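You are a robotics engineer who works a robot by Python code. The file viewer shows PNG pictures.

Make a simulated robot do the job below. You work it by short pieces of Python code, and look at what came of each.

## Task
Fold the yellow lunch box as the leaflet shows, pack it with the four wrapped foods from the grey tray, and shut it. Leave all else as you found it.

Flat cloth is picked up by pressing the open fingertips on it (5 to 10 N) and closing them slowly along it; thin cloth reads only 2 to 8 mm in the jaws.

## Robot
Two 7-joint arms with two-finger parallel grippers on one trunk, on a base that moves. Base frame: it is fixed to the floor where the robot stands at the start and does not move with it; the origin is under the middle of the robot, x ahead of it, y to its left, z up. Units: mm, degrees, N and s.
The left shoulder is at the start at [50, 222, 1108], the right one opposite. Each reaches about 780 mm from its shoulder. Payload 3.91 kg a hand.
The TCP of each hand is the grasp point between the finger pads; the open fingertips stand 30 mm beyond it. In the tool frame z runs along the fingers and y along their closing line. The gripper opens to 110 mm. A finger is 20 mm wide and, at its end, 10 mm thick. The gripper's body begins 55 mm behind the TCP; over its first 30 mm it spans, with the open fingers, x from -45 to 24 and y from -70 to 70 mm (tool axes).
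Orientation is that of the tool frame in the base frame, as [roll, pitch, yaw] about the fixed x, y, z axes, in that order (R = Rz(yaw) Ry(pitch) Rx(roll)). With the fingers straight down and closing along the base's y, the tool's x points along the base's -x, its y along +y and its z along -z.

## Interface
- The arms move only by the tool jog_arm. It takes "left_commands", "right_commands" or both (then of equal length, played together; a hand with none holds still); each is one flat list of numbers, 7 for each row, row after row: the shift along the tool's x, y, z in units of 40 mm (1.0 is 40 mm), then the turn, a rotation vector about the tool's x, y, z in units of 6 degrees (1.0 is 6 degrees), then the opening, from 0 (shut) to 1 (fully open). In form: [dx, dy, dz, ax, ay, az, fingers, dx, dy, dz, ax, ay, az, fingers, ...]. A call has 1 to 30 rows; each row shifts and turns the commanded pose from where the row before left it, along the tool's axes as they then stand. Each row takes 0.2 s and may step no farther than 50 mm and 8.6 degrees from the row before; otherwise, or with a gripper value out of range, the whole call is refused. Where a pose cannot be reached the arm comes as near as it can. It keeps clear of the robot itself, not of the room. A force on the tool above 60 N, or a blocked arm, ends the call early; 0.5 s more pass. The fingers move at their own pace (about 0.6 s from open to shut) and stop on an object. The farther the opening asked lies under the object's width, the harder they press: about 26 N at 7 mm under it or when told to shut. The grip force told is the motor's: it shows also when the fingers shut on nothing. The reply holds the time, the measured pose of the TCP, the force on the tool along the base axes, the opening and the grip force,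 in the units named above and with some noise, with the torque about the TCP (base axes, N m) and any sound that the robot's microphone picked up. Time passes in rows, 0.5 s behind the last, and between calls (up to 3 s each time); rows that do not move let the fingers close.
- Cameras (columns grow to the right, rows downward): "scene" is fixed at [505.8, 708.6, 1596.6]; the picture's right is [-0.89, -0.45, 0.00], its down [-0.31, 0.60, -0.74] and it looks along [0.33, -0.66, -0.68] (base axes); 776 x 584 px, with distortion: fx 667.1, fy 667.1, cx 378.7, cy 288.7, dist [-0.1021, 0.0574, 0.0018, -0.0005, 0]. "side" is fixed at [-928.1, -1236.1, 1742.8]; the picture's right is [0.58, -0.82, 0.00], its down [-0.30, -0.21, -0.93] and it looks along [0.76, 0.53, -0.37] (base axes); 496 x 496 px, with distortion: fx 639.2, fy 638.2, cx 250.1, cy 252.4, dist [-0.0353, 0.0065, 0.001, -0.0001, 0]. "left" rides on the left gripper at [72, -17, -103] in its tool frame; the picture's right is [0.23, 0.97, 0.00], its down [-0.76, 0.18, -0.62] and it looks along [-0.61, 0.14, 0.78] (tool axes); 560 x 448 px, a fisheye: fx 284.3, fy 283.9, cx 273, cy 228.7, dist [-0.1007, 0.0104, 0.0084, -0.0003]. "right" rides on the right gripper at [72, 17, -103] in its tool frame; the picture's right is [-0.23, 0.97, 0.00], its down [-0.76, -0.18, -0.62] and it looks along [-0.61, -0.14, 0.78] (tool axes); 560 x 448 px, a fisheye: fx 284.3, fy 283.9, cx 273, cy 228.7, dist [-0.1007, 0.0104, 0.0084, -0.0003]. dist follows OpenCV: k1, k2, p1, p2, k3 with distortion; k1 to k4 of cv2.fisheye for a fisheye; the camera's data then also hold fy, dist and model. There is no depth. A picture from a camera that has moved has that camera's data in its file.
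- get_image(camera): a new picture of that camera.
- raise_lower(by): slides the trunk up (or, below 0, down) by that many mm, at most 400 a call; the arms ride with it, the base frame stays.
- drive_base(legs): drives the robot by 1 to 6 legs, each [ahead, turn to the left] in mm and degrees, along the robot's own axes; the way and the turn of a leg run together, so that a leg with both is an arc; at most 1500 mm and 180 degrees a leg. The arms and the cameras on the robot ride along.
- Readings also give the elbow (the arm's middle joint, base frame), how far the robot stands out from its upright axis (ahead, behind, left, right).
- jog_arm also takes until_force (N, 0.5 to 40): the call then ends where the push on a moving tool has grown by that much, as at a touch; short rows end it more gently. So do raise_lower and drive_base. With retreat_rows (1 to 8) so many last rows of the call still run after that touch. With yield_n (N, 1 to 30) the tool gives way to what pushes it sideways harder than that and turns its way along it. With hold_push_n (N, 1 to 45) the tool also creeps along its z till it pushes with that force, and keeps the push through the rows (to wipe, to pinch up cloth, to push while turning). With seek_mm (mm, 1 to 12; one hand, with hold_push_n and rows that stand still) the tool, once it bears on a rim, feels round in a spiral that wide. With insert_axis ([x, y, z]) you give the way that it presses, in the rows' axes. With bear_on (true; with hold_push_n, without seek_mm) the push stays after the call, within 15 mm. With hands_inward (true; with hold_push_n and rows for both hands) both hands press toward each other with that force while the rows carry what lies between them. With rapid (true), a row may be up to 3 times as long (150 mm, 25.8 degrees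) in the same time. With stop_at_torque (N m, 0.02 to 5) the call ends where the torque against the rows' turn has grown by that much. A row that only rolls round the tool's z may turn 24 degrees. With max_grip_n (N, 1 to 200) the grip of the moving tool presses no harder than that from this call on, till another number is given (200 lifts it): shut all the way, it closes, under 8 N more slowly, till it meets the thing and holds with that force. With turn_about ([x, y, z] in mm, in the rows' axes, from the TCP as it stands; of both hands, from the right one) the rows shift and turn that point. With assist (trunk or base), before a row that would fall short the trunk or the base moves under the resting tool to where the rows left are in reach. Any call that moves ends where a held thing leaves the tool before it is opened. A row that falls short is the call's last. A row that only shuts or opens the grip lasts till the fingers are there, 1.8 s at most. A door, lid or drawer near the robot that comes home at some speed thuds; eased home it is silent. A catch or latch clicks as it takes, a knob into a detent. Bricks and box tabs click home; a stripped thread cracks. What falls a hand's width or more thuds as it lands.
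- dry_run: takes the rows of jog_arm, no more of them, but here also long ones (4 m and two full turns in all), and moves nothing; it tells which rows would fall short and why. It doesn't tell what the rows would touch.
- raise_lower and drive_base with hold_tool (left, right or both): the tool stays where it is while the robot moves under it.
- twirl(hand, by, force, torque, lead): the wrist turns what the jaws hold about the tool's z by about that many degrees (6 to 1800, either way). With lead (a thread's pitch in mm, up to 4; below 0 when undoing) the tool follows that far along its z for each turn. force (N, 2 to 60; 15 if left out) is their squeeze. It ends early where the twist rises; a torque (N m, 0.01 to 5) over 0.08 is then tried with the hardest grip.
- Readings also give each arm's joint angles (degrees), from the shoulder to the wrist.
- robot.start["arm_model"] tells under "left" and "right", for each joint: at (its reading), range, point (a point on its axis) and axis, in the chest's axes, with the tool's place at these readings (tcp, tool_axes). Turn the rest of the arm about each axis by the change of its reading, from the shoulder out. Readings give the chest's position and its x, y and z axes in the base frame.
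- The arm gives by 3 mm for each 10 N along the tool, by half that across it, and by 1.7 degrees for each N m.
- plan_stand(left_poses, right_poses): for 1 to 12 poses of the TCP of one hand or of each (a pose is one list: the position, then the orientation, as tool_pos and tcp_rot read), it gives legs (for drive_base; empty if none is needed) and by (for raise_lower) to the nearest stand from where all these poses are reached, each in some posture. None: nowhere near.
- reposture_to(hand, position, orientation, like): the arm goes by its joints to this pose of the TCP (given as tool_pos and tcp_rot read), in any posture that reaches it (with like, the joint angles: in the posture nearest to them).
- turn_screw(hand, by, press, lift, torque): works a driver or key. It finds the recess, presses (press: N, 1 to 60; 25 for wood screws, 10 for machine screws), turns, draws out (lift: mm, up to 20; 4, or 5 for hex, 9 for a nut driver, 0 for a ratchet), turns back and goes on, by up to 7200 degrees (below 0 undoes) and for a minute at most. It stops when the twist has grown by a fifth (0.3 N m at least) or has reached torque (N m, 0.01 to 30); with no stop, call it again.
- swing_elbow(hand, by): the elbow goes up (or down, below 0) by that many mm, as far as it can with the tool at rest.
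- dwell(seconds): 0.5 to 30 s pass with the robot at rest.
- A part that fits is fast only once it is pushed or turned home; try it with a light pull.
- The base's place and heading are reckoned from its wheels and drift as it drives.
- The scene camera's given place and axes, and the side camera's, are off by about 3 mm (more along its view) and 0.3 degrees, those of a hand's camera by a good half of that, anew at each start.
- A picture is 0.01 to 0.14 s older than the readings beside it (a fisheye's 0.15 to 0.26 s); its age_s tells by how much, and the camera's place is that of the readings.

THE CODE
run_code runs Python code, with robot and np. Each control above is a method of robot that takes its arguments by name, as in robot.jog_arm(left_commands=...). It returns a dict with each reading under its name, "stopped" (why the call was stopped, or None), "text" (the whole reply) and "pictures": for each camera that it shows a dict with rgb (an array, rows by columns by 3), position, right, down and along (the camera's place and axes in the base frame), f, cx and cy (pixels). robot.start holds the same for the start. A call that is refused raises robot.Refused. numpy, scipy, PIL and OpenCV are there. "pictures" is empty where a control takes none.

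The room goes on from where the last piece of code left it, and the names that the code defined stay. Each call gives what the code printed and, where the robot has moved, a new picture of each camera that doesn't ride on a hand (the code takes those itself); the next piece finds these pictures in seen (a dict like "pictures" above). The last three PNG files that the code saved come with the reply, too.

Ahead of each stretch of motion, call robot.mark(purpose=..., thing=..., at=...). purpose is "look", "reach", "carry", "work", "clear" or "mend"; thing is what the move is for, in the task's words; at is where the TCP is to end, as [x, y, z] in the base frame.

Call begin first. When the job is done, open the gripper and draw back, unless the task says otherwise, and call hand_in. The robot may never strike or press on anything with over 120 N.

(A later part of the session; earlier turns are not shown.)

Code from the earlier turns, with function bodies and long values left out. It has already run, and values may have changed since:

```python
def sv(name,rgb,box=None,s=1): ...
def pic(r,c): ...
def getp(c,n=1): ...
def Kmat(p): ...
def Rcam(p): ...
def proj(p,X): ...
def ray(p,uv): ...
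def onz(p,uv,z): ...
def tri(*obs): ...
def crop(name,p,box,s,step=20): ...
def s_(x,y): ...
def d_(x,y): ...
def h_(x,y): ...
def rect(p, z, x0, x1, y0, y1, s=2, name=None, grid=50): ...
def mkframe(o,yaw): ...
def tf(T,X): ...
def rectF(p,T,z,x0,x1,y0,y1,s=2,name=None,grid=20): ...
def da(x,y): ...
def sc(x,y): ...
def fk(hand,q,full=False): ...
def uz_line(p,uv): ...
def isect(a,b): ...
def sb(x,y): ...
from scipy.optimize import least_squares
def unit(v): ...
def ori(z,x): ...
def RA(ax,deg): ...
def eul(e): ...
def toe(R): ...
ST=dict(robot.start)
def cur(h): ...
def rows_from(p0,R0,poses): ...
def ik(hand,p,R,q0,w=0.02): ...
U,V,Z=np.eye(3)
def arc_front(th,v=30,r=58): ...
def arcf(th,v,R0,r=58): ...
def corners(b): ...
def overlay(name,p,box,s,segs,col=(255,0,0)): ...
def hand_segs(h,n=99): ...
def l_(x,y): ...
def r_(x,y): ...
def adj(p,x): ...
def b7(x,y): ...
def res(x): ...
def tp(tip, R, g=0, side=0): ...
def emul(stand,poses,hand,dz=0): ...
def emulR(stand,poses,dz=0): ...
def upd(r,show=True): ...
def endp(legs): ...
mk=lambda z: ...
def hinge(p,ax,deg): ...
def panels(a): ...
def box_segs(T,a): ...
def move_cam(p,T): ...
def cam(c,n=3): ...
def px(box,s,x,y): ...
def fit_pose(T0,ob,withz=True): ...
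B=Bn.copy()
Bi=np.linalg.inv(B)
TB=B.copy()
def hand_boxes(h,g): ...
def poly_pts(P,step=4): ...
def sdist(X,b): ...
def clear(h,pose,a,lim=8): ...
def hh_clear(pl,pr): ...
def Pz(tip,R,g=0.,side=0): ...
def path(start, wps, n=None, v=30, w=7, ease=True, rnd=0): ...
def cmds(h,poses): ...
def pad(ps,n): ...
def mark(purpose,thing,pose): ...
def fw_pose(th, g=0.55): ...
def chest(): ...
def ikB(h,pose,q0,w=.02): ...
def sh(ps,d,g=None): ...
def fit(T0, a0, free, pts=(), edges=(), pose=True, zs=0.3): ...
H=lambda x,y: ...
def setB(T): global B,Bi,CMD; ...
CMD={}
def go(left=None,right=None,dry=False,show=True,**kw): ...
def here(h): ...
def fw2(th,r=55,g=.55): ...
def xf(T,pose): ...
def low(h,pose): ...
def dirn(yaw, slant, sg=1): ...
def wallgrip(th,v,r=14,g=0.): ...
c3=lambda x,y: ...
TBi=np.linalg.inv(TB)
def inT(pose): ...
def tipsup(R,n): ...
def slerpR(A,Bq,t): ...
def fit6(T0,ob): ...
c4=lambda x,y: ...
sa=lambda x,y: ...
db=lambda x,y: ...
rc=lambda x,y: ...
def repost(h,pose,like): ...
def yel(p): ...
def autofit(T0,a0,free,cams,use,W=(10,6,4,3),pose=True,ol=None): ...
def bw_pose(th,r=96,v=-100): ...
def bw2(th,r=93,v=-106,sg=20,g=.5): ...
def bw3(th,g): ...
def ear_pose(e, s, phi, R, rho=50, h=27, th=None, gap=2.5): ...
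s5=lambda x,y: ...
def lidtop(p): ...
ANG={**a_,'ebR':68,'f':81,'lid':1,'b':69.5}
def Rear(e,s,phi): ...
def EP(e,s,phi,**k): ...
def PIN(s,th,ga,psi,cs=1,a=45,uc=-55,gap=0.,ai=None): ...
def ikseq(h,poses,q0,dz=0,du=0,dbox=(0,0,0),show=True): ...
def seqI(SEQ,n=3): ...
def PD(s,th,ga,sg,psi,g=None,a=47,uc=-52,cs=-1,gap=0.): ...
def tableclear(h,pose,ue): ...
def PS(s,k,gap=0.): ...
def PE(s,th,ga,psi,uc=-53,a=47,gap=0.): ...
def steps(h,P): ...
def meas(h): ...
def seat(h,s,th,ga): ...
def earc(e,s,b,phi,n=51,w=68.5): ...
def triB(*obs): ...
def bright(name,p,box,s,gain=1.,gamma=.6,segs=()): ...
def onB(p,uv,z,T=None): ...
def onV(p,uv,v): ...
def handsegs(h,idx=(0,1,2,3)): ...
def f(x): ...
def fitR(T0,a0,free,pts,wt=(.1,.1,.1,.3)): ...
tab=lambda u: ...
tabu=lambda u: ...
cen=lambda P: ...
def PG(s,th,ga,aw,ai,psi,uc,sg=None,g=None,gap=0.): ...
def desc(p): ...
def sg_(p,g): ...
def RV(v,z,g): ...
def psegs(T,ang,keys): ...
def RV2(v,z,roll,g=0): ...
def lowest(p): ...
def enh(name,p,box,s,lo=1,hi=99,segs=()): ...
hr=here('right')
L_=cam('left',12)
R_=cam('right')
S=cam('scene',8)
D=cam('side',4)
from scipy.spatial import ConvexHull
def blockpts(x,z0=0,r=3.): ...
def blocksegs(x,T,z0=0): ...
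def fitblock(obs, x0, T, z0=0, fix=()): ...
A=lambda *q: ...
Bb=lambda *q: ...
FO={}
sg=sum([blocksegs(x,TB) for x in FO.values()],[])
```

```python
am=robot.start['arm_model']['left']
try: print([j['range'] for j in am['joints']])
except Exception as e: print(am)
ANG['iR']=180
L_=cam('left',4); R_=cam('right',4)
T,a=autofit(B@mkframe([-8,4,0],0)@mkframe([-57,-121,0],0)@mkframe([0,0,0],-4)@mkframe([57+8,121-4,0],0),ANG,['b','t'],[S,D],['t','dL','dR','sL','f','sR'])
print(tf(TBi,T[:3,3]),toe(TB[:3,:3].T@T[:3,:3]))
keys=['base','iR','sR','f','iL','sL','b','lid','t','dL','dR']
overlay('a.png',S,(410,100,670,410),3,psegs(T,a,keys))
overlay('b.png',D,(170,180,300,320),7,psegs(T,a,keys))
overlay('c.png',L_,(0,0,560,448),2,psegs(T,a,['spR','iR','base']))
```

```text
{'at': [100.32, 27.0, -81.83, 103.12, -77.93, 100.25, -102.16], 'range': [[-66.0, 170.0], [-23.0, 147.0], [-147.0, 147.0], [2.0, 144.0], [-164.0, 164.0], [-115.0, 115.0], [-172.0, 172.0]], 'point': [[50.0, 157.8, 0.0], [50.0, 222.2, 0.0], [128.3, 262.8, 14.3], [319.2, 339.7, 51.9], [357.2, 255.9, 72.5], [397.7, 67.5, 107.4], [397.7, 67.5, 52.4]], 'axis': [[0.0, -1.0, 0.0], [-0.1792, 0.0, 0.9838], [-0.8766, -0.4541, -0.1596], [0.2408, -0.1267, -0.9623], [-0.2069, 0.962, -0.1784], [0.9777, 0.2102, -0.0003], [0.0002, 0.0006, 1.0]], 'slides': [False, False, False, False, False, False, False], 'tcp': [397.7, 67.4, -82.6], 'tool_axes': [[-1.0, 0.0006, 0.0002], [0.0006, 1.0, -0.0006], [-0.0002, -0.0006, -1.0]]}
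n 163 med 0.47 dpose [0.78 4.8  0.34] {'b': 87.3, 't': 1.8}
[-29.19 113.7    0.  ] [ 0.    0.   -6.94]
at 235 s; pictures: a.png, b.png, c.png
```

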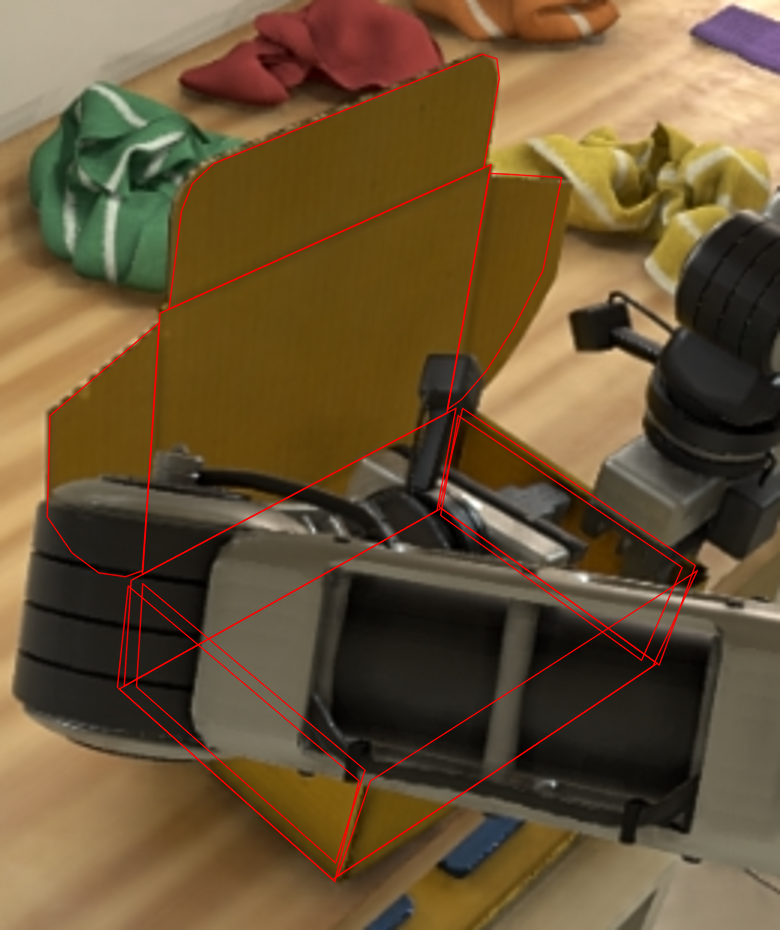

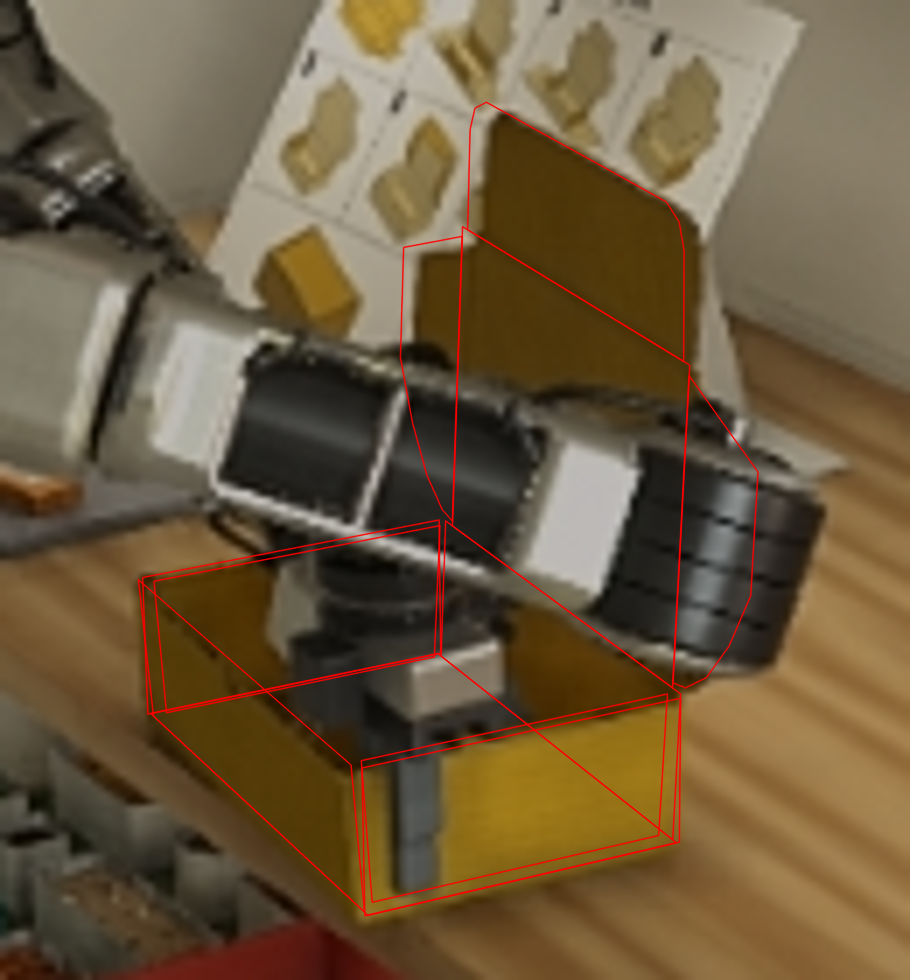

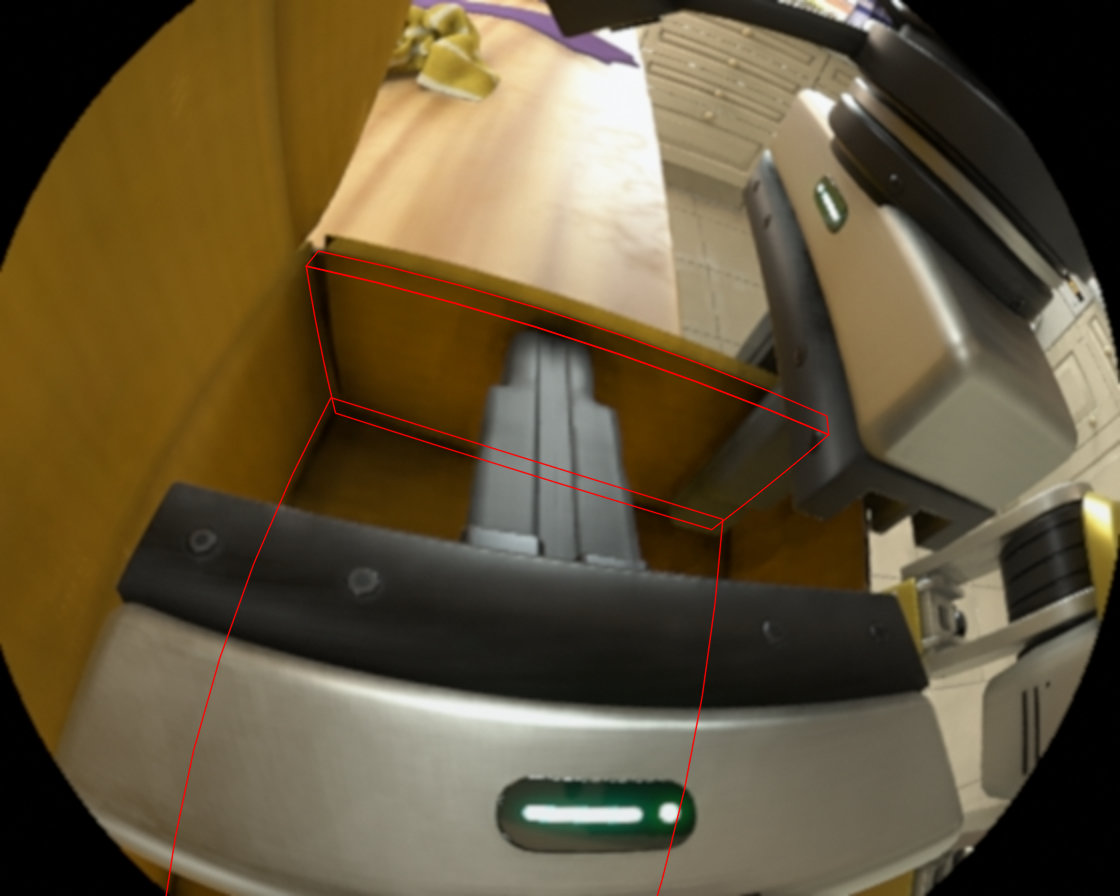

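```python
def Rfood(yaw,tilt=0):
    # vertical hand, tool x (camera side) along heading yaw; tilt: fingers lean toward the camera side
    e=np.array([np.cos(np.radians(yaw)),np.sin(np.radians(yaw)),0]); t=np.radians(tilt)
    return ori(-Z*np.cos(t)+e*np.sin(t),e)
def lidF(lam=96,b=84):
    Hh=np.array([78.5+73.5*np.cos(np.radians(b)),0,-1.5+73.5*np.sin(np.radians(b))]); l=np.radians(lam)
    er=np.array([-np.cos(l),0,np.sin(l)]); en=np.array([-np.sin(l),0,-np.cos(l)]); return Hh,er,en
def PLid(s,r,lat,n,g,lam=96,b=84,yaw=0,cs=1):
    # fingertip centre at r along the lid, lat outside the dust crease, n before the lid; hand points inward
    Hh,er,en=lidF(lam,b); y=np.radians(yaw); z=-s*V*np.cos(y)+er*np.sin(y)
    return Pz(Hh+r*er+n*en+s*V*(112.5+lat),ori(z,cs*er),g/110)
B2=TB@mkframe([-16,115,0],0); T2=Bi@B2
x=FO['pie']; Rp=Rfood(x[2]-180)
pre=inT(Pz([x[0],x[1],62],Rp,70/110))
hl=here('left'); ml=meas('left')
mid=Pz([0,95,112],slerpR(hl[1],pre[1],.42),.25) if True else None
PL=path(hl,[Pz([5,-85,66],slerpR(hl[1],pre[1],.05),0),mid,inT(Pz([x[0]-12,x[1]-60,85],Rp,70/110)),pre],v=44,w=8,rnd=25)
print(len(PL),steps('left',PL)); print([clear('left',p,ANG,12) for p in PL])
qs=ikseq('left',PL,ST['left_joint angles'])
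go(left=PL,dry=True)
```

```text
15 [(23, np.float64(2.4)), (42, np.float64(5.6)), (42, np.float64(6.1)), (40, np.float64(6.1)), (40, np.float64(6.1)), (41, np.float64(6.0)), (41, np.float64(6.0)), (40, np.float64(6.0)), (40, np.float64(6.0)), (41, np.float64(6.0)), (42, np.float64(6.0)), (42, np.float64(6.0)), (41, np.float64(3.2)), (31, np.float64(0.0)), (15, np.float64(0.0))]
[[], [], [], [], [], ['tip-/ebL 8', 'tip-/sL 8', 'tip+/spL 10', 'tip-/spL 8', 'tip+/iL 10', 'tip-/iL 10'], [], [], [], [], [], [], [], [], []]
   [  83   23 -125   96 -139  -17   32] 0
   [  92   27 -132  102 -140  -16   36] 0
   [ 103   28 -140  107 -140  -16   41] 0
   [ 109   32 -144  109 -161  -16   63] 0
   [ 108   38 -144  110 -161  -12   59] 30
   [ 107   43 -144  111 -161   -8   55] 58
   [ 105   48 -144  111 -161   -3   50] 82
   [  95   57 -113  102  -69   53  -47] 0
   [  98   58 -114   99  -71   59  -48] 0
   [ 100   58 -116   94  -73   63  -49] 0
   [ 100   57 -117   88  -75   67  -52] 0
   [ 100   55 -119   81  -78   70  -55] 0
   [  99   54 -119   73  -78   71  -60] 0
   [  96   53 -119   66  -76   70  -67] 0
   [  95   53 -119   63  -75   70  -70] 0
15 rows: left hand would fall short: row 5, 6, 7, 8, 9, 10, 11, 12, 13 (row 5: joint 3, 5 at its end (1 is at the shoulder); short by 27.0 mm and 4.0 degrees; another posture of the arm reaches the last pose; with assist the robot looks for a place from which the rows are in reach)
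at 235 s; pictures: scene, side
```

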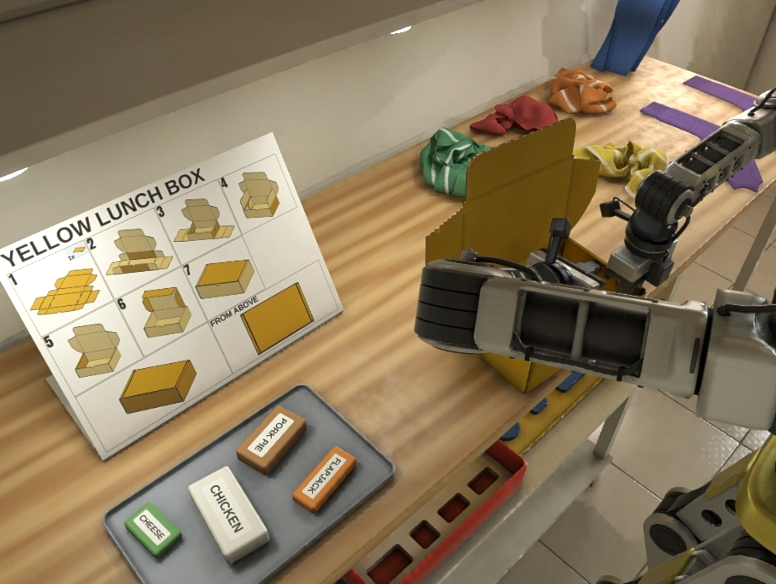

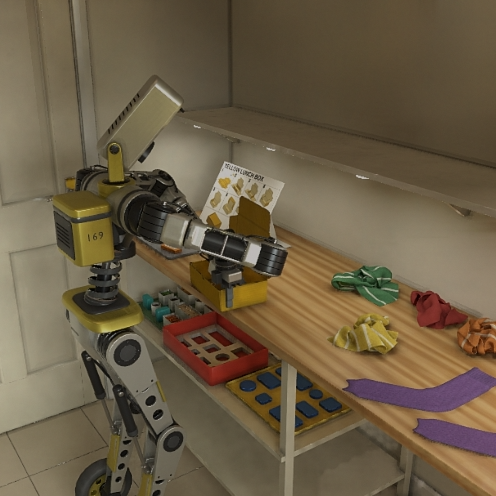

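```python
def dryq(left=None,right=None):
    import io,contextlib
    with contextlib.redirect_stdout(io.StringIO()): t=go(left=left,right=right,dry=True)
    return t
cands={}
for nm,(f1,v1,yw,f2) in {'a':(.3,-85,0,.7),'b':(.35,-70,-12,.75),'c':(.4,-70,0,.8),'d':(.35,-70,-22,.75),'e':(.5,-60,0,.9)}.items():
    w1=Pz([-5,v1,78],RA(Z,yw)@slerpR(hl[1],pre[1],f1),0)
    w2=Pz([-10,90,108],slerpR(hl[1],pre[1],f2),.2)
    PL=path(hl,[w1,w2,inT(Pz([x[0]-12,x[1]-60,85],Rp,70/110)),pre],v=46,w=8.2,rnd=0); cands[nm]=PL
    qs=ikseq('left',PL,ST['left_joint angles'],show=False)
    print(nm,len(PL),dryq(left=PL)[:150]); print('  ',[np.round(q[4:]).astype(int).tolist() for q,e in qs[:10]]); print('  ',[clear('left',p,ANG,10) for p in PL[1:11]],min(hh_clear(p,meas('right')) for p in PL[:6]))
```

```text
a 16 left hand would fall short: row 5, 6, 7, 8, 9, 10, 11, 12, 13, 14, 15 (row 5: joint 3, 5 at its end (1 is at the shoulder); short by 18.0 mm and 3.0 d
   [[-138, -14, 33], [-135, -7, 37], [-131, -3, 42], [-86, 20, -10], [-82, 28, -11], [-80, 36, -13], [-78, 44, -15], [-75, 49, -22], [-74, 53, -29], [-73, 57, -36]]
   [[], [], [], [], [], [], [], [], [], []] (14, 'fin+', 'body')
b 17 left hand would fall short: row 5, 6, 7, 8, 9, 10, 11, 12, 13, 14, 15, 16 (row 5: joint 3, 5 at its end (1 is at the shoulder); short by 12.0 mm and 2
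   [[-139, -17, 34], [-139, -17, 41], [-140, -19, 49], [-157, -17, 69], [-161, -9, 74], [-78, 39, -20], [-80, 45, -13], [-80, 50, -12], [-78, 53, -19], [-77, 57, -26]]
   [[], [], [], [], [], [], [], [], [], []] (20, 'body', 'body')
c 17 left hand would fall short: row 5, 6, 7, 8, 9, 10, 11, 12, 13, 14, 15, 16 (row 5: joint 3, 5 at its end (1 is at the shoulder); short by 3.0 mm and 1.
   [[-138, -14, 33], [-136, -8, 37], [-132, -4, 42], [-88, 17, -4], [-84, 25, -5], [-81, 33, -6], [-78, 41, -8], [-76, 47, -11], [-74, 50, -19], [-73, 53, -26]]
   [[], [], [], [], [], [], [], [], [], []] (15, 'fin+', 'body')
d 18 left hand would fall short: row 6, 7, 8, 9, 10, 11, 12, 13, 14, 15, 16, 17 (row 6: joint 3, 5 at its end (1 is at the shoulder); short by 33.0 mm and 
   [[-140, -19, 35], [-142, -22, 43], [-144, -27, 50], [-159, -29, 65], [-161, -21, 68], [-161, -11, 69], [-161, 0, 69], [-78, 45, -17], [-81, 49, -10], [-79, 53, -18]]
   [[], [], [], [], [], [], [], [], [], []] (20, 'fin+', 'body')
e 18 left hand would fall short: row 6, 7, 8, 9, 10, 11, 12, 13, 14, 15, 16, 17 (row 6: joint 3, 5 at its end (1 is at the shoulder); short by 31.0 mm and 
   [[-138, -14, 33], [-136, -8, 37], [-132, -4, 43], [-128, -4, 49], [-85, 21, 1], [-81, 29, -1], [-77, 37, -3], [-74, 44, -4], [-73, 49, -8], [-73, 51, -15]]
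   [[], [], [], [], [], [], [], [], [], []] (16, 'body', 'body')
at 235 s; pictures: scene, side
```

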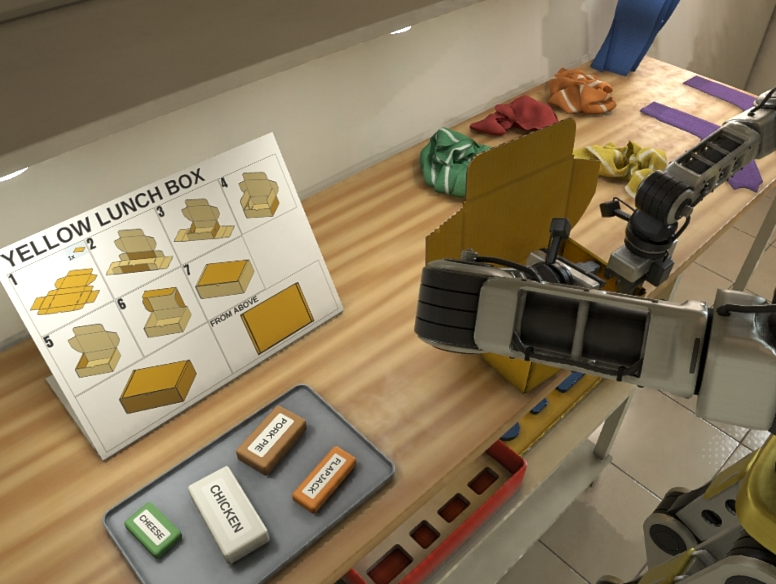

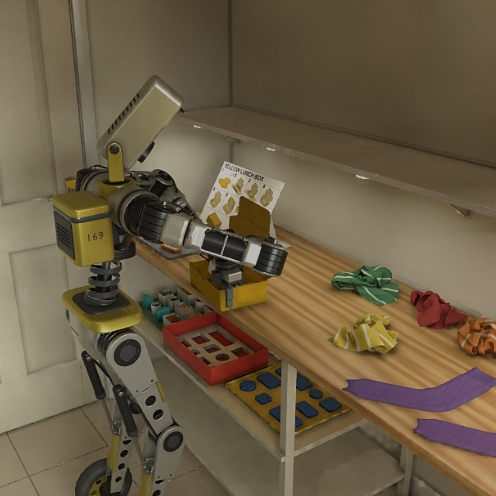

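```python
def fkB(h,q):
    p,R=fk(h,np.array(q,float))[:2]; C=chest(); return (tf(Bi,tf(C,p)),Bi[:3,:3]@C[:3,:3]@R,0.)
q0=np.array(ST['left_joint angles']); print(desc(fkB('left',q0)),desc(meas('left')))
```

```text
tip [   8.6 -117.    57.3] z [ 0.07 -0.93 -0.35] x [ 0.03 -0.35  0.94] g 0.0 tip [   9.  -117.3   57.8] z [ 0.07 -0.93 -0.35] x [ 0.03 -0.35  0.94] g 0.0
at 235 s; pictures: none, as the robot has not moved
```

```python
def jrows(h,qa,qb,n,g=0.):
    return [sh(fkB(h,qa+(qb-qa)*t),[0,0,0],g) for t in np.arange(1,n+1)/n]
for nm,(tip,f,qg,n) in {'a':([-5,-60,85],.4,[85,35,-115,112,-120,22,35],5),'b':([-5,-30,95],.45,[88,38,-112,112,-110,28,20],6),'c':([-5,-70,85],.4,[85,35,-115,112,-135,25,50],5)}.items():
  for yw in (8,18):
    w1=Pz(tip,RA(Z,yw)@slerpR(hl[1],pre[1],f),0); q1,e=ikB('left',w1,qg)
    J=jrows('left',q0,q1,n)
    w2=Pz([-10,95,108],slerpR(hl[1],pre[1],.8),.2)
    PL=J+path(J[-1],[w2,inT(Pz([x[0]-12,x[1]-60,85],Rp,70/110)),pre],v=46,w=8.2,rnd=0,ease=False); cands[nm+str(yw)]=PL
    print(nm,yw,len(PL),np.round(q1),dryq(left=PL)[:150]); print('  ',steps('left',PL)[:7]); print('  ',[clear('left',p,ANG,10) for p in PL[1:11]],min(hh_clear(p,meas('right')) for p in PL[:6]))
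```

```text
a 8 17 [  93.   26. -118.  113. -113.   24.   23.] every row is in reach
   [(12, np.float64(6.8)), (11, np.float64(6.0)), (13, np.float64(6.1)), (16, np.float64(6.2)), (21, np.float64(6.5)), (40, np.float64(7.8)), (40, np.float64(7.8))]
   [['tip+/spR 10', 'tip+/iR 10'], [], [], [], [], [], [], [], [], []] (12, 'body', 'body')
a 18 17 [  86.   28. -110.  118. -131.   35.   43.] every row is in reach
   [(6, np.float64(8.0)), (9, np.float64(7.2)), (13, np.float64(7.1)), (17, np.float64(7.0)), (21, np.float64(6.9)), (38, np.float64(8.0)), (38, np.float64(8.0))]
   [['tip+/spR 4', 'tip-/spR 6', 'tip+/iR 4', 'tip-/iR 6'], [], [], [], [], [], [], [], [], []] (5, 'body', 'body')
b 8 18 [  92.   33. -112.  116. -105.   32.   13.] every row is in reach
   [(17, np.float64(7.0)), (15, np.float64(6.0)), (15, np.float64(5.8)), (17, np.float64(5.8)), (21, np.float64(5.9)), (25, np.float64(6.1)), (35, np.float64(7.5))]
   [[], [], [], [], [], [], [], [], [], []] (16, 'body', 'body')
b 18 18 [  87.   33. -108.  120. -122.   39.   35.] every row is in reach
   [(11, np.float64(7.5)), (12, np.float64(6.7)), (14, np.float64(6.5)), (17, np.float64(6.4)), (21, np.float64(6.3)), (24, np.float64(6.3)), (33, np.float64(7.8))]
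   [[], [], [], [], [], [], [], [], [], []] (13, 'body', 'body')
c 8 17 [ 101.   20. -126.  112. -119.   16.   36.] every row is in reach
   [(9, np.float64(6.1)), (10, np.float64(5.7)), (11, np.float64(6.0)), (14, np.float64(6.3)), (18, np.float64(6.7)), (43, np.float64(7.8)), (43, np.float64(7.8))]
   [['tip+/spR 5', 'tip-/spR 7', 'tip+/iR 5', 'tip-/iR 7'], [], [], [], [], [], [], [], [], []] (8, 'body', 'body')
c 18 17 [  90.   25. -114.  117. -133.   33.   49.] every row is in reach
   [(5, np.float64(8.0)), (8, np.float64(7.2)), (12, np.float64(7.1)), (15, np.float64(7.0)), (19, np.float64(7.0)), (41, np.float64(8.0)), (41, np.float64(8.0))]
   [['tip-/ebR 9', 'tip+/sR 7', 'tip-/sR 9', 'tip+/spR 1', 'tip-/spR 2', 'tip+/iR 1', 'tip-/iR 2'], [], [], [], [], [], [], [], [], []] (0, 'body', 'body')
at 235 s; pictures: scene, side
```

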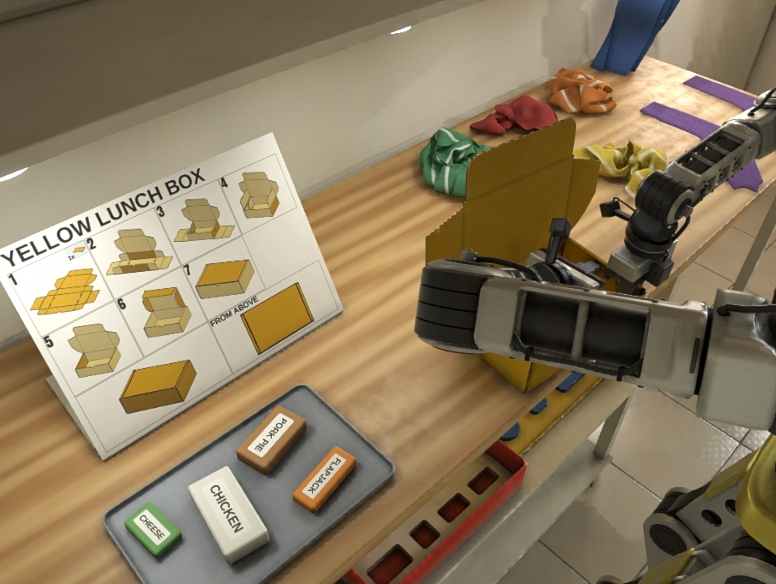

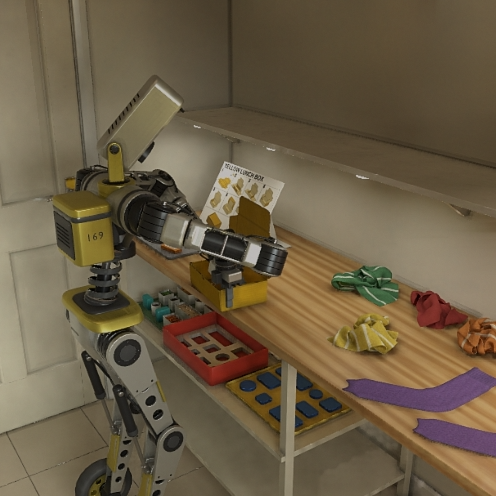

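```python
PL=cands['b8']; J=PL[:6]
w2=Pz([-10,95,108],slerpR(hl[1],pre[1],.8),.2)
PL=J+path(J[-1],[w2,inT(Pz([x[0]-12,x[1]-60,85],Rp,70/110)),pre],v=46,w=8.2,rnd=0,ease=False)
PL=PL[:-1]+[path(PL[-2],[PL[-1]],n=3,ease=False)[1],PL[-1]]
hr=here('right'); pin=sh(hr,[0,0,0],0.)
tgt=xf(T2,sh(pin,[0,1,0]))
PR=[hr]*7+[pin]*3+path(pin,[tgt],n=5)+[tgt,sh(tgt,[0,0,0],28/110),sh(tgt,[0,0,8],28/110),sh(tgt,[0,0,20],28/110)]
print(len(PL),len(PR),max(s[0] for s in steps('left',PL)),max(s[1] for s in steps('left',PL)),dryq(PL,PR))
mark('reach','pork pie',pre)
r=go(left=PL,right=PR)
S=cam('scene',4); D=cam('side',4); L_=cam('left',4); R_=cam('right',4)
sg=sum([blocksegs(x_,TB) for x_ in FO.values()],[])
overlay('a.png',S,(410,100,670,410),3,psegs(B2,ANG,keys))
overlay('b.png',L_,(0,0,560,448),2,sg)
overlay('c.png',R_,(0,0,560,448),2,psegs(B2,ANG,keys))
```

```text
19 19 42 7.5 every row is in reach
t=240.0 stop=None
 l tip(B)=[ 90.8 451.3  65.7] F(B)=[-0.5 -0.4 -0.3] T=[-0.01 -0.01  0.03] open=69.9 gf=0.2 q=[  97   52 -122   63  -74   69  -70]
 r tip(B)=[ -26.9 -121.4   31.9] F(B)=[ 0.1  0.1 -0.5] T=[ 0.01 -0.02  0.  ] open=28.5 gf=0.1 q=[  71   40  -93  118 -112   83   80]
  > left joints allow a turn about the tool's z of: [100.0, -240.0]
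  > right joints allow a turn about the tool's z of: [110.0, -260.0]
  > stops so far: 1, the hardest at 63 N
   left meas-cmd [-1.8  1.8  3.7] [0.6 0.2 0.2]
   right meas-cmd [ 0.9  0.7 -1.4] [-0.5 -0.   0. ]
at 240 s; pictures: scene, side, a.png, b.png, c.png
```

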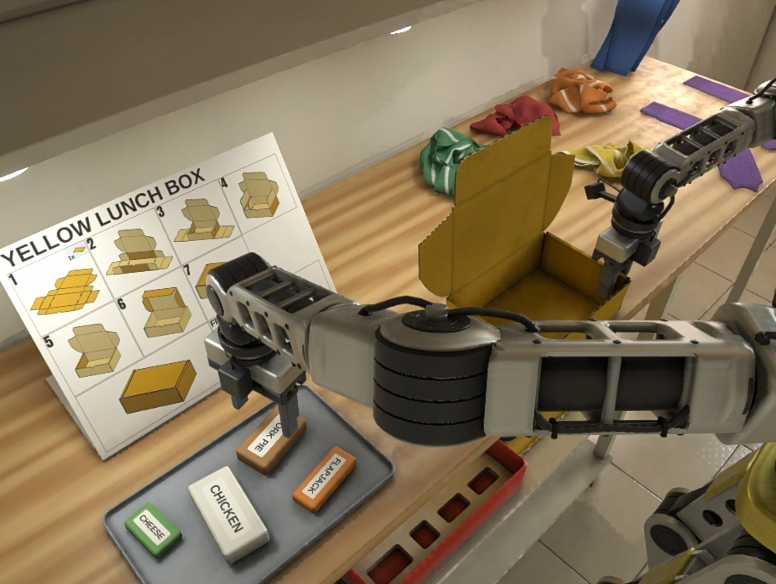

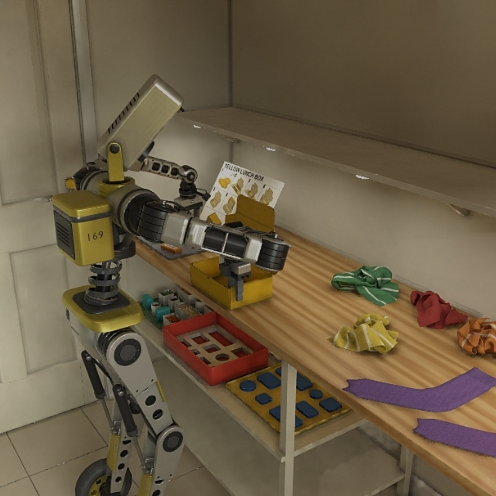

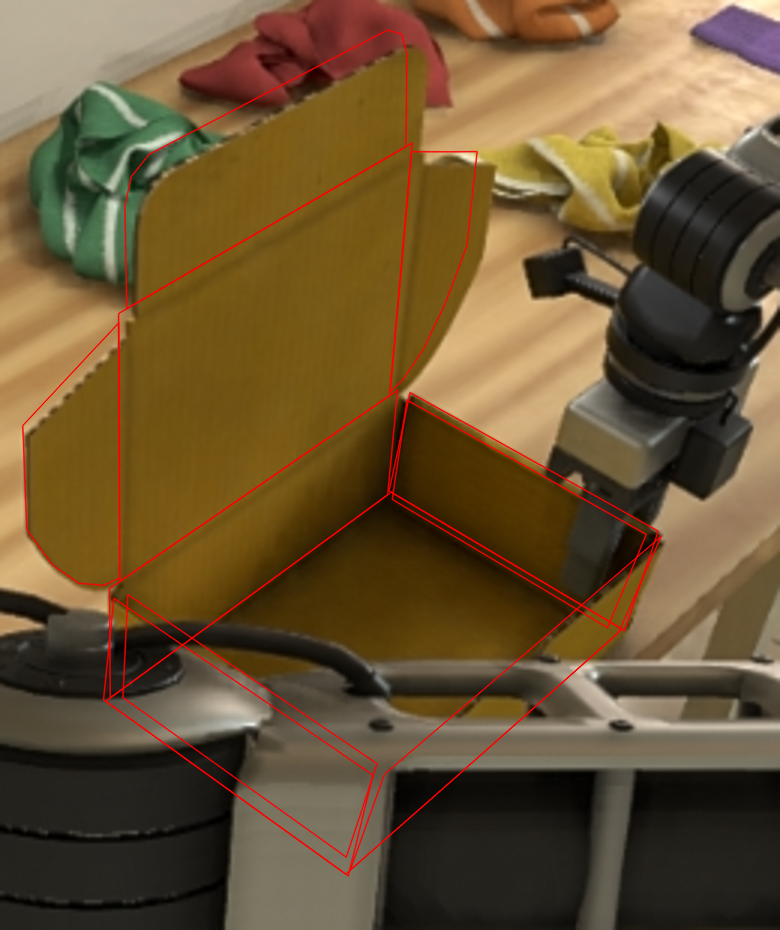

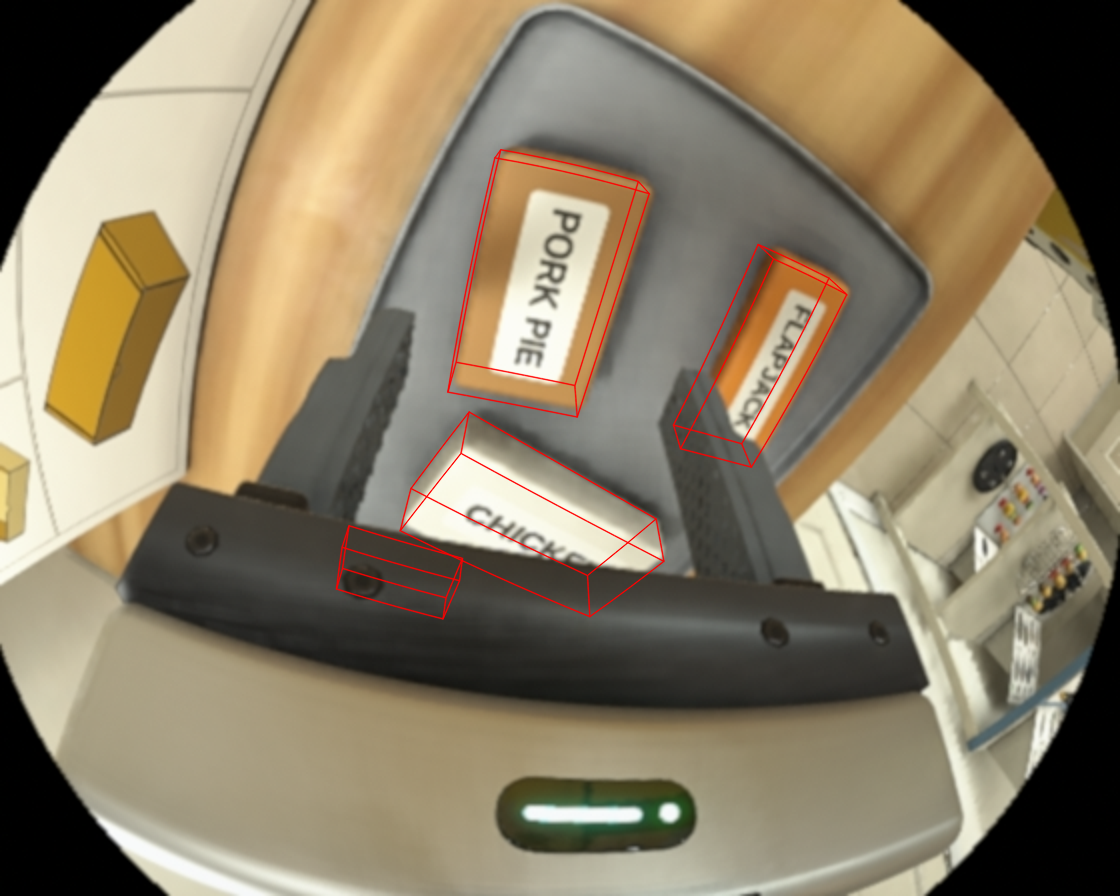

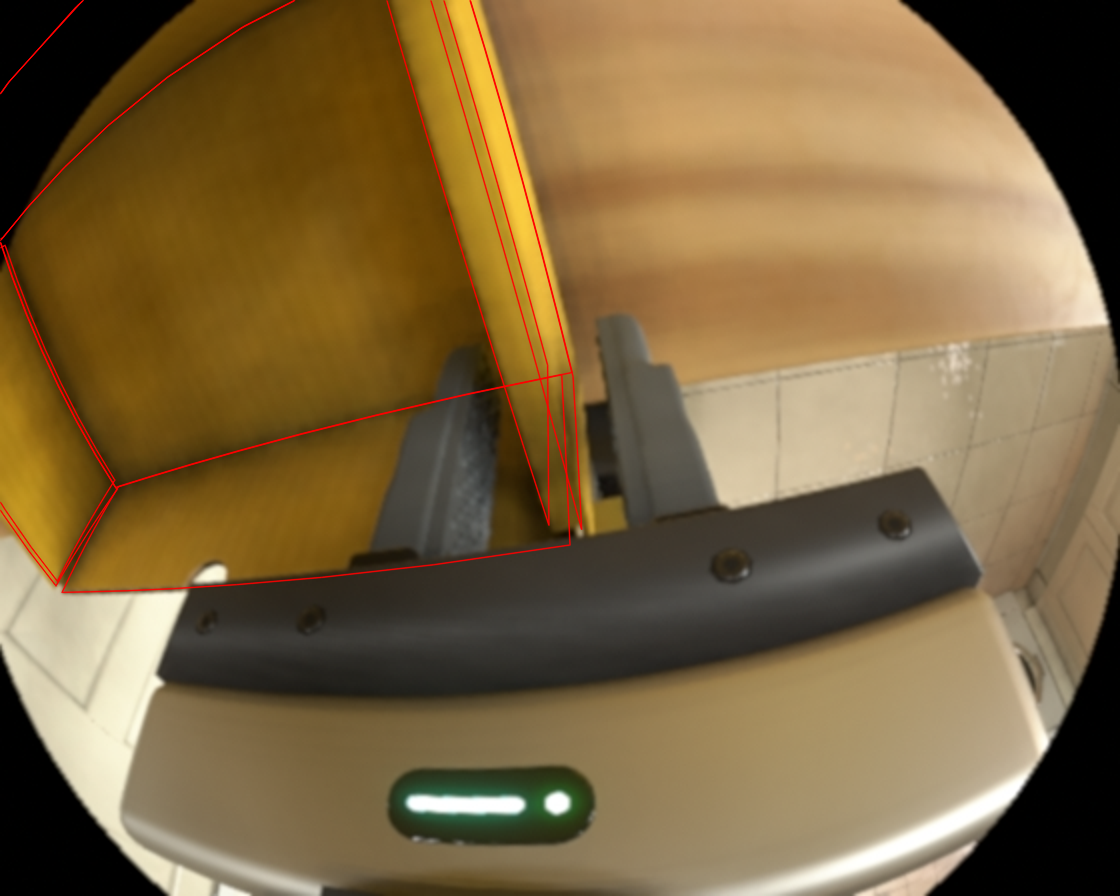

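```python
a0=dict(ANG,b=87,t=0)
T,a=autofit(B2,a0,['b','t','dL','dR'],[S,D,R_],['t','dL','dR','sR','f'])
print(tf(TBi,T[:3,3]),toe(TB[:3,:3].T@T[:3,:3]))
overlay('a.png',S,(410,100,670,410),3,psegs(T,a,keys))
overlay('b.png',D,(170,180,300,320),7,psegs(T,a,keys))
Tt=Bi@TB
for s_,h_ in zip(A((420,157),(521,215),(290,473),(188,410)),[H(533,187),H(612,205),H(558,387),H(487,372)]): pass
labS=A((420,157),(521,215),(290,473),(188,410))
for perm in ([0,1,2,3],):
    for s_,h_ in zip(labS,[H(533,187),H(612,205),H(558,387),H(487,372)]):
        X,e=triB((S,s_),(L_,h_)); print(np.round(tf(TBi@B,X),1),e,np.round(onB(L_,h_,22.7,TB),1),np.round(onB(S,s_,22.7,TB),1))
```

```text
n 216 med 0.61 dpose [ 1.34 -1.3   0.09] {'b': 85.5, 't': 8.1, 'dL': -2.5, 'dR': 8.7}
[-14.66 113.7    0.  ] [0.   0.   0.09]
Traceback (most recent call last):
  File "code157", line 10, in <module>
    for s_,h_ in zip(labS,[H(533,187),H(612,205),H(558,387),H(487,372)]):
                           ~^^^^^^^^^
  File "code23", line 17, in <lambda>
    H=lambda x,y:np.array(h_(x,y))
                          ~~^^^^^
TypeError: 'numpy.ndarray' object is not callable
at 240 s; pictures: a.png, b.png
```

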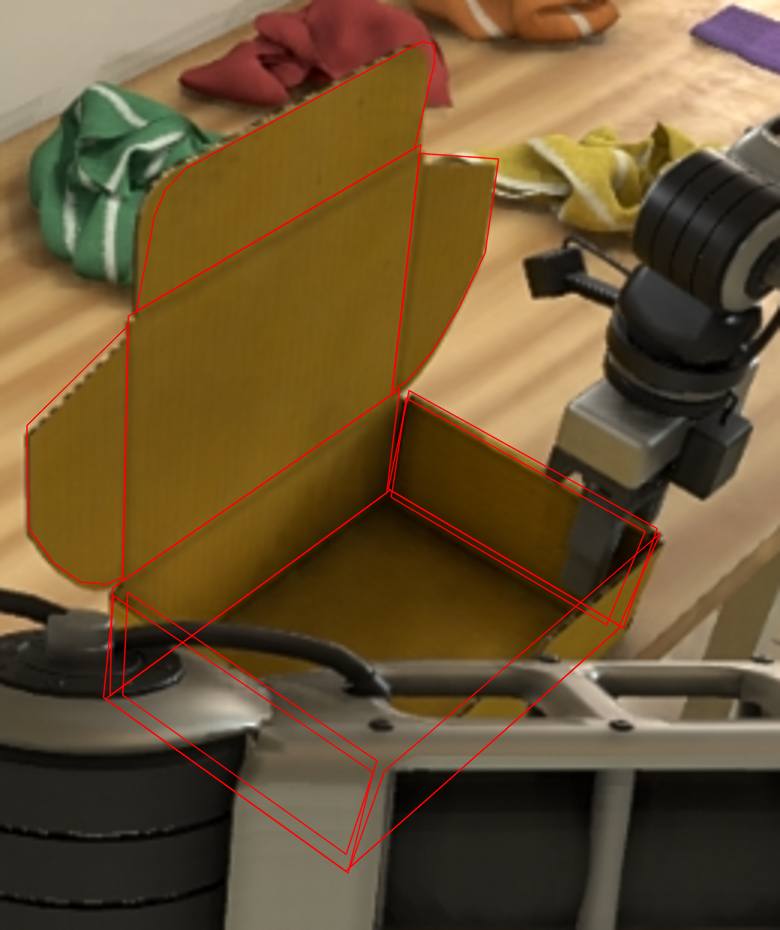

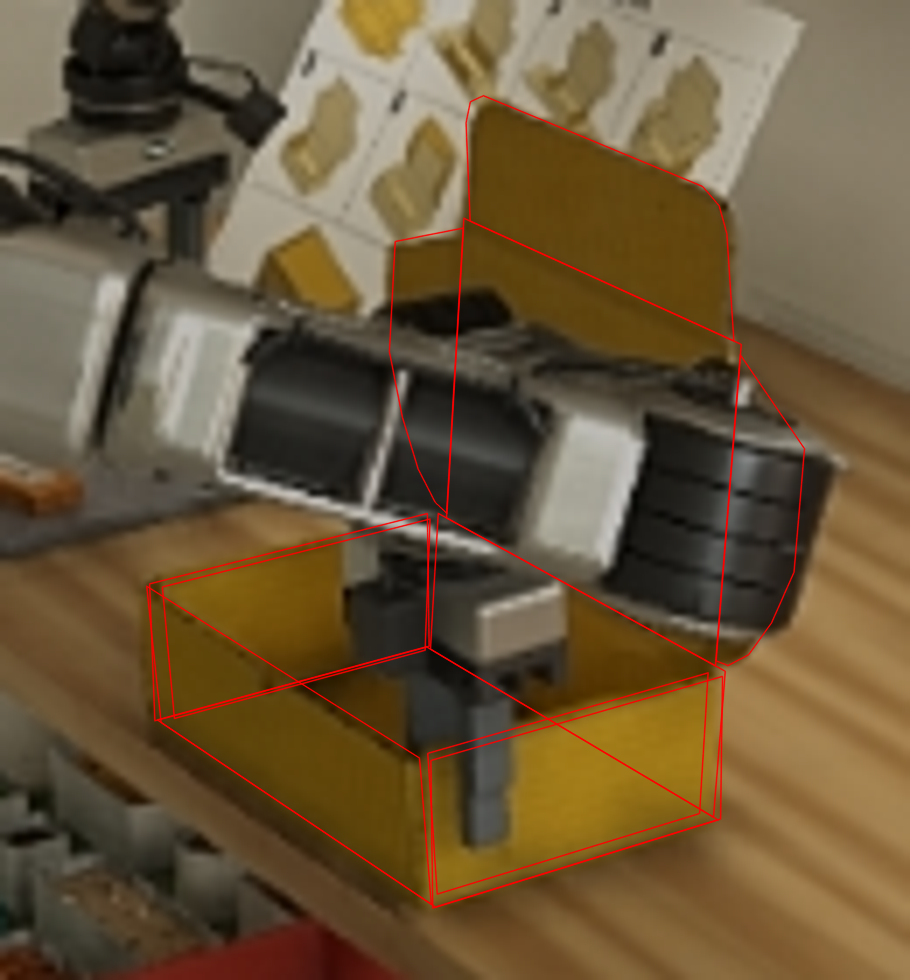

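```python
H=lambda x,y:np.array([x/2-.5,y/2-.5])
setB(TB@mkframe([-16.5,114.3,0],0)); ANG.update(b=86.5,t=0)
for sp,hp in zip(A((420,157),(521,215),(290,473),(188,410),(808,442),(886,490)),[H(533,187),H(612,205),H(558,387),H(487,372),H(790,288),H(827,304)]):
    X,e=triB((S,sp),(L_,hp)); print(np.round(tf(TBi@B,X),1),e,np.round(onB(L_,hp,22.7,TB),1),np.round(onB(S,sp,22.7,TB),1))
print(desc(xf(TBi@B,meas('left'))),'|',desc(xf(TBi@B,here('left'))))
```

```text
box in table frame [-16.5 114.3   0. ] yaw 0.0
[100.7 525.6  21.1] [1.2, 2.3] [100.  524.1  22.7] [100.7 527.4  22.7]
[ 76.2 519.3  21.6] [1.6, 3.0] [ 75.3 517.5  22.7] [ 76.6 521.5  22.7]
[ 58.2 587.3  23.2] [1.2, 1.9] [ 57.2 586.5  22.7] [ 59.7 588.2  22.7]
[ 83.2 593.5  22.3] [0.5, 0.9] [ 82.9 592.8  22.7] [ 83.5 594.1  22.7]
[  3.  510.2  17.2] [1.6, 2.3] [  5.4 508.1  22.7] [  0.7 514.4  22.7]
[-14.6 506.2  17.3] [1.8, 2.5] [-11.9 503.9  22.7] [-16.8 510.7  22.7]
tip [ 78.2 559.7  65.7] z [-0.    0.01 -1.  ] x [ 0.26 -0.97 -0.01] g 69.9 | tip [ 80.  557.5  62. ] z [ 0.  0. -1.] x [ 0.25 -0.97  0.  ] g 70.0
at 240 s; pictures: none, as the robot has not moved
```

```python
def offs(h): return meas(h)[0]-here(h)[0]
of=offs('left')
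g1=sh(inT(Pz([79,555.7,5.5],Rp,68/110)),-of)
RXl=Rfood(-90)
hov=Pz([-29,-55,84],RXl,0)
PL=path(here('left'),[g1],n=4)+[sh(g1,[0,0,0],0.)]
g1c=sh(g1,[0,0,0],0.)
PL+=path(g1c,[sh(g1c,[-3,-6,42]),Pz([-10,215,106],slerpR(g1[1],RXl,.6),0),Pz([-27,-15,102],RXl,0),hov],v=46,w=8,rnd=25)
hr=here('right'); wait=PLid(-1,95,90,-24,56,lam=93.5,b=86.5)
PR=path(hr,[sh(hr,[0,0,72]),wait],v=42,w=8,rnd=0)
print(len(PL),len(PR),max(s[0] for s in steps('left',PL)),max(steps('right',PR)),max(s[1] for s in steps('right',PR)))
print([clear('right',p,ANG,10) for p in PR]); print([clear('left',sh(p,[0,0,0],.45),ANG,12) for p in PL[5:]])
n=max(len(PL),len(PR)); print([hh_clear(a_,b_)[0] for a_,b_ in zip(pad(PL,n),pad(PR,n))][-8:])
qs=ikseq('right',PR,ST['right_joint angles'],show=False); print([np.round(q).astype(int).tolist() for q,e in qs[::3]+[qs[-1]]])
print(dryq(PL,PR))
```

```text
19 18 45 (41, np.float64(0.0)) 7.8
[[], [], [], [], [], [], [], [], [], [], ['tip+/dR 7'], ['tip+/dR 1'], [], [], [], [], [], []]
[[], [], [], [], [], [], [], [], [], [], [], [], [], []]
[259, 233, 203, 175, 146, 118, 98, 88]
[[73, 41, -91, 120, -109, 85, 81], [76, 51, -85, 126, -107, 79, 68], [71, 65, -83, 124, -105, 54, 40], [61, 70, -77, 114, -76, 36, -9], [45, 64, -58, 94, -40, 47, -63], [46, 49, -50, 64, -30, 76, -90], [50, 41, -50, 48, -29, 90, -98]]
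every row is in reach
at 240 s; pictures: scene, side
```

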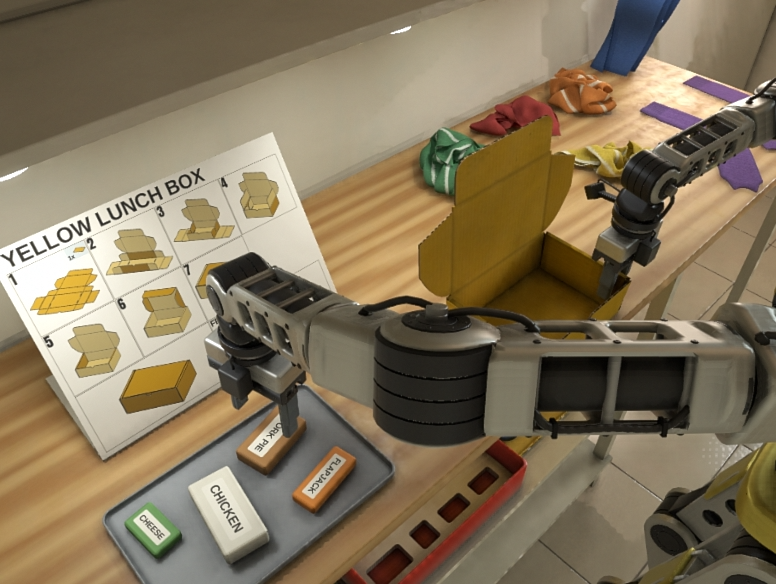

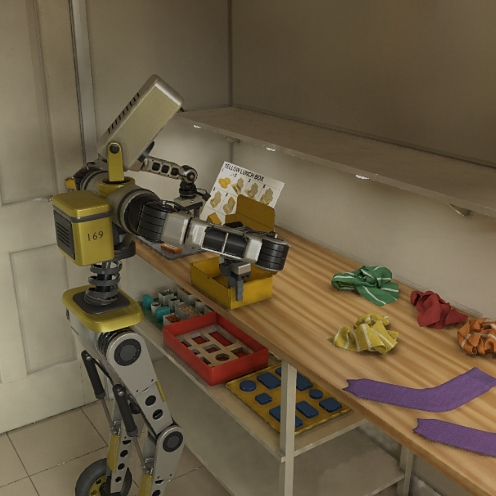

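```python
up=sh(hr,[0,0,72]); 
PR=path(hr,[up,Pz([45,-205,140],slerpR(hr[1],wait[1],.62),.42),wait],v=42,w=8,rnd=0)
print([clear('right',p,ANG,12) for p in PR]); print(len(PR),dryq(right=PR))
PL1=PL[:5]; PL2=PL[5:]
mark('reach','pork pie',g1)
r=go(left=PL1,max_grip_n=12)
print(desc(xf(TBi@B,meas('left'))))
L_=cam('left'); overlay('b.png',L_,(0,0,560,448),2,[])
```

```text
[['tip+/sR 11', 'tip+/spR 11', 'tip-/spR 10', 'tip-/iR 10'], [], [], [], [], [], [], [], [], [], [], [], [], [], [], [], [], []]
18 every row is in reach
t=242.4 stop=None
 l tip(B)=[ 94.6 442.6   5.8] F(B)=[ 0.  -0.4  0. ] T=[-0.    0.01  0.02] open=49.7 gf=10.8 q=[  88   49 -121   58  -73   62  -71]
 r tip(B)=[ -55.7 -119.6   31.6] F(B)=[ 0.2 -0.  -0.6] T=[-0.    0.01  0.  ] open=28.5 gf=0.1 q=[  71   40  -93  118 -112   83   80]
  > left joints allow a turn about the tool's z of: [100.0, -250.0]
  > stops so far: 1, the hardest at 63 N
   left meas-cmd [-2.5  2.9  4.1] [0.6 0.2 0.3]
tip [ 78.1 556.9   5.8] z [-0.    0.01 -1.  ] x [ 0.26 -0.97 -0.01] g 49.7
at 242 s; pictures: scene, side, b.png
```

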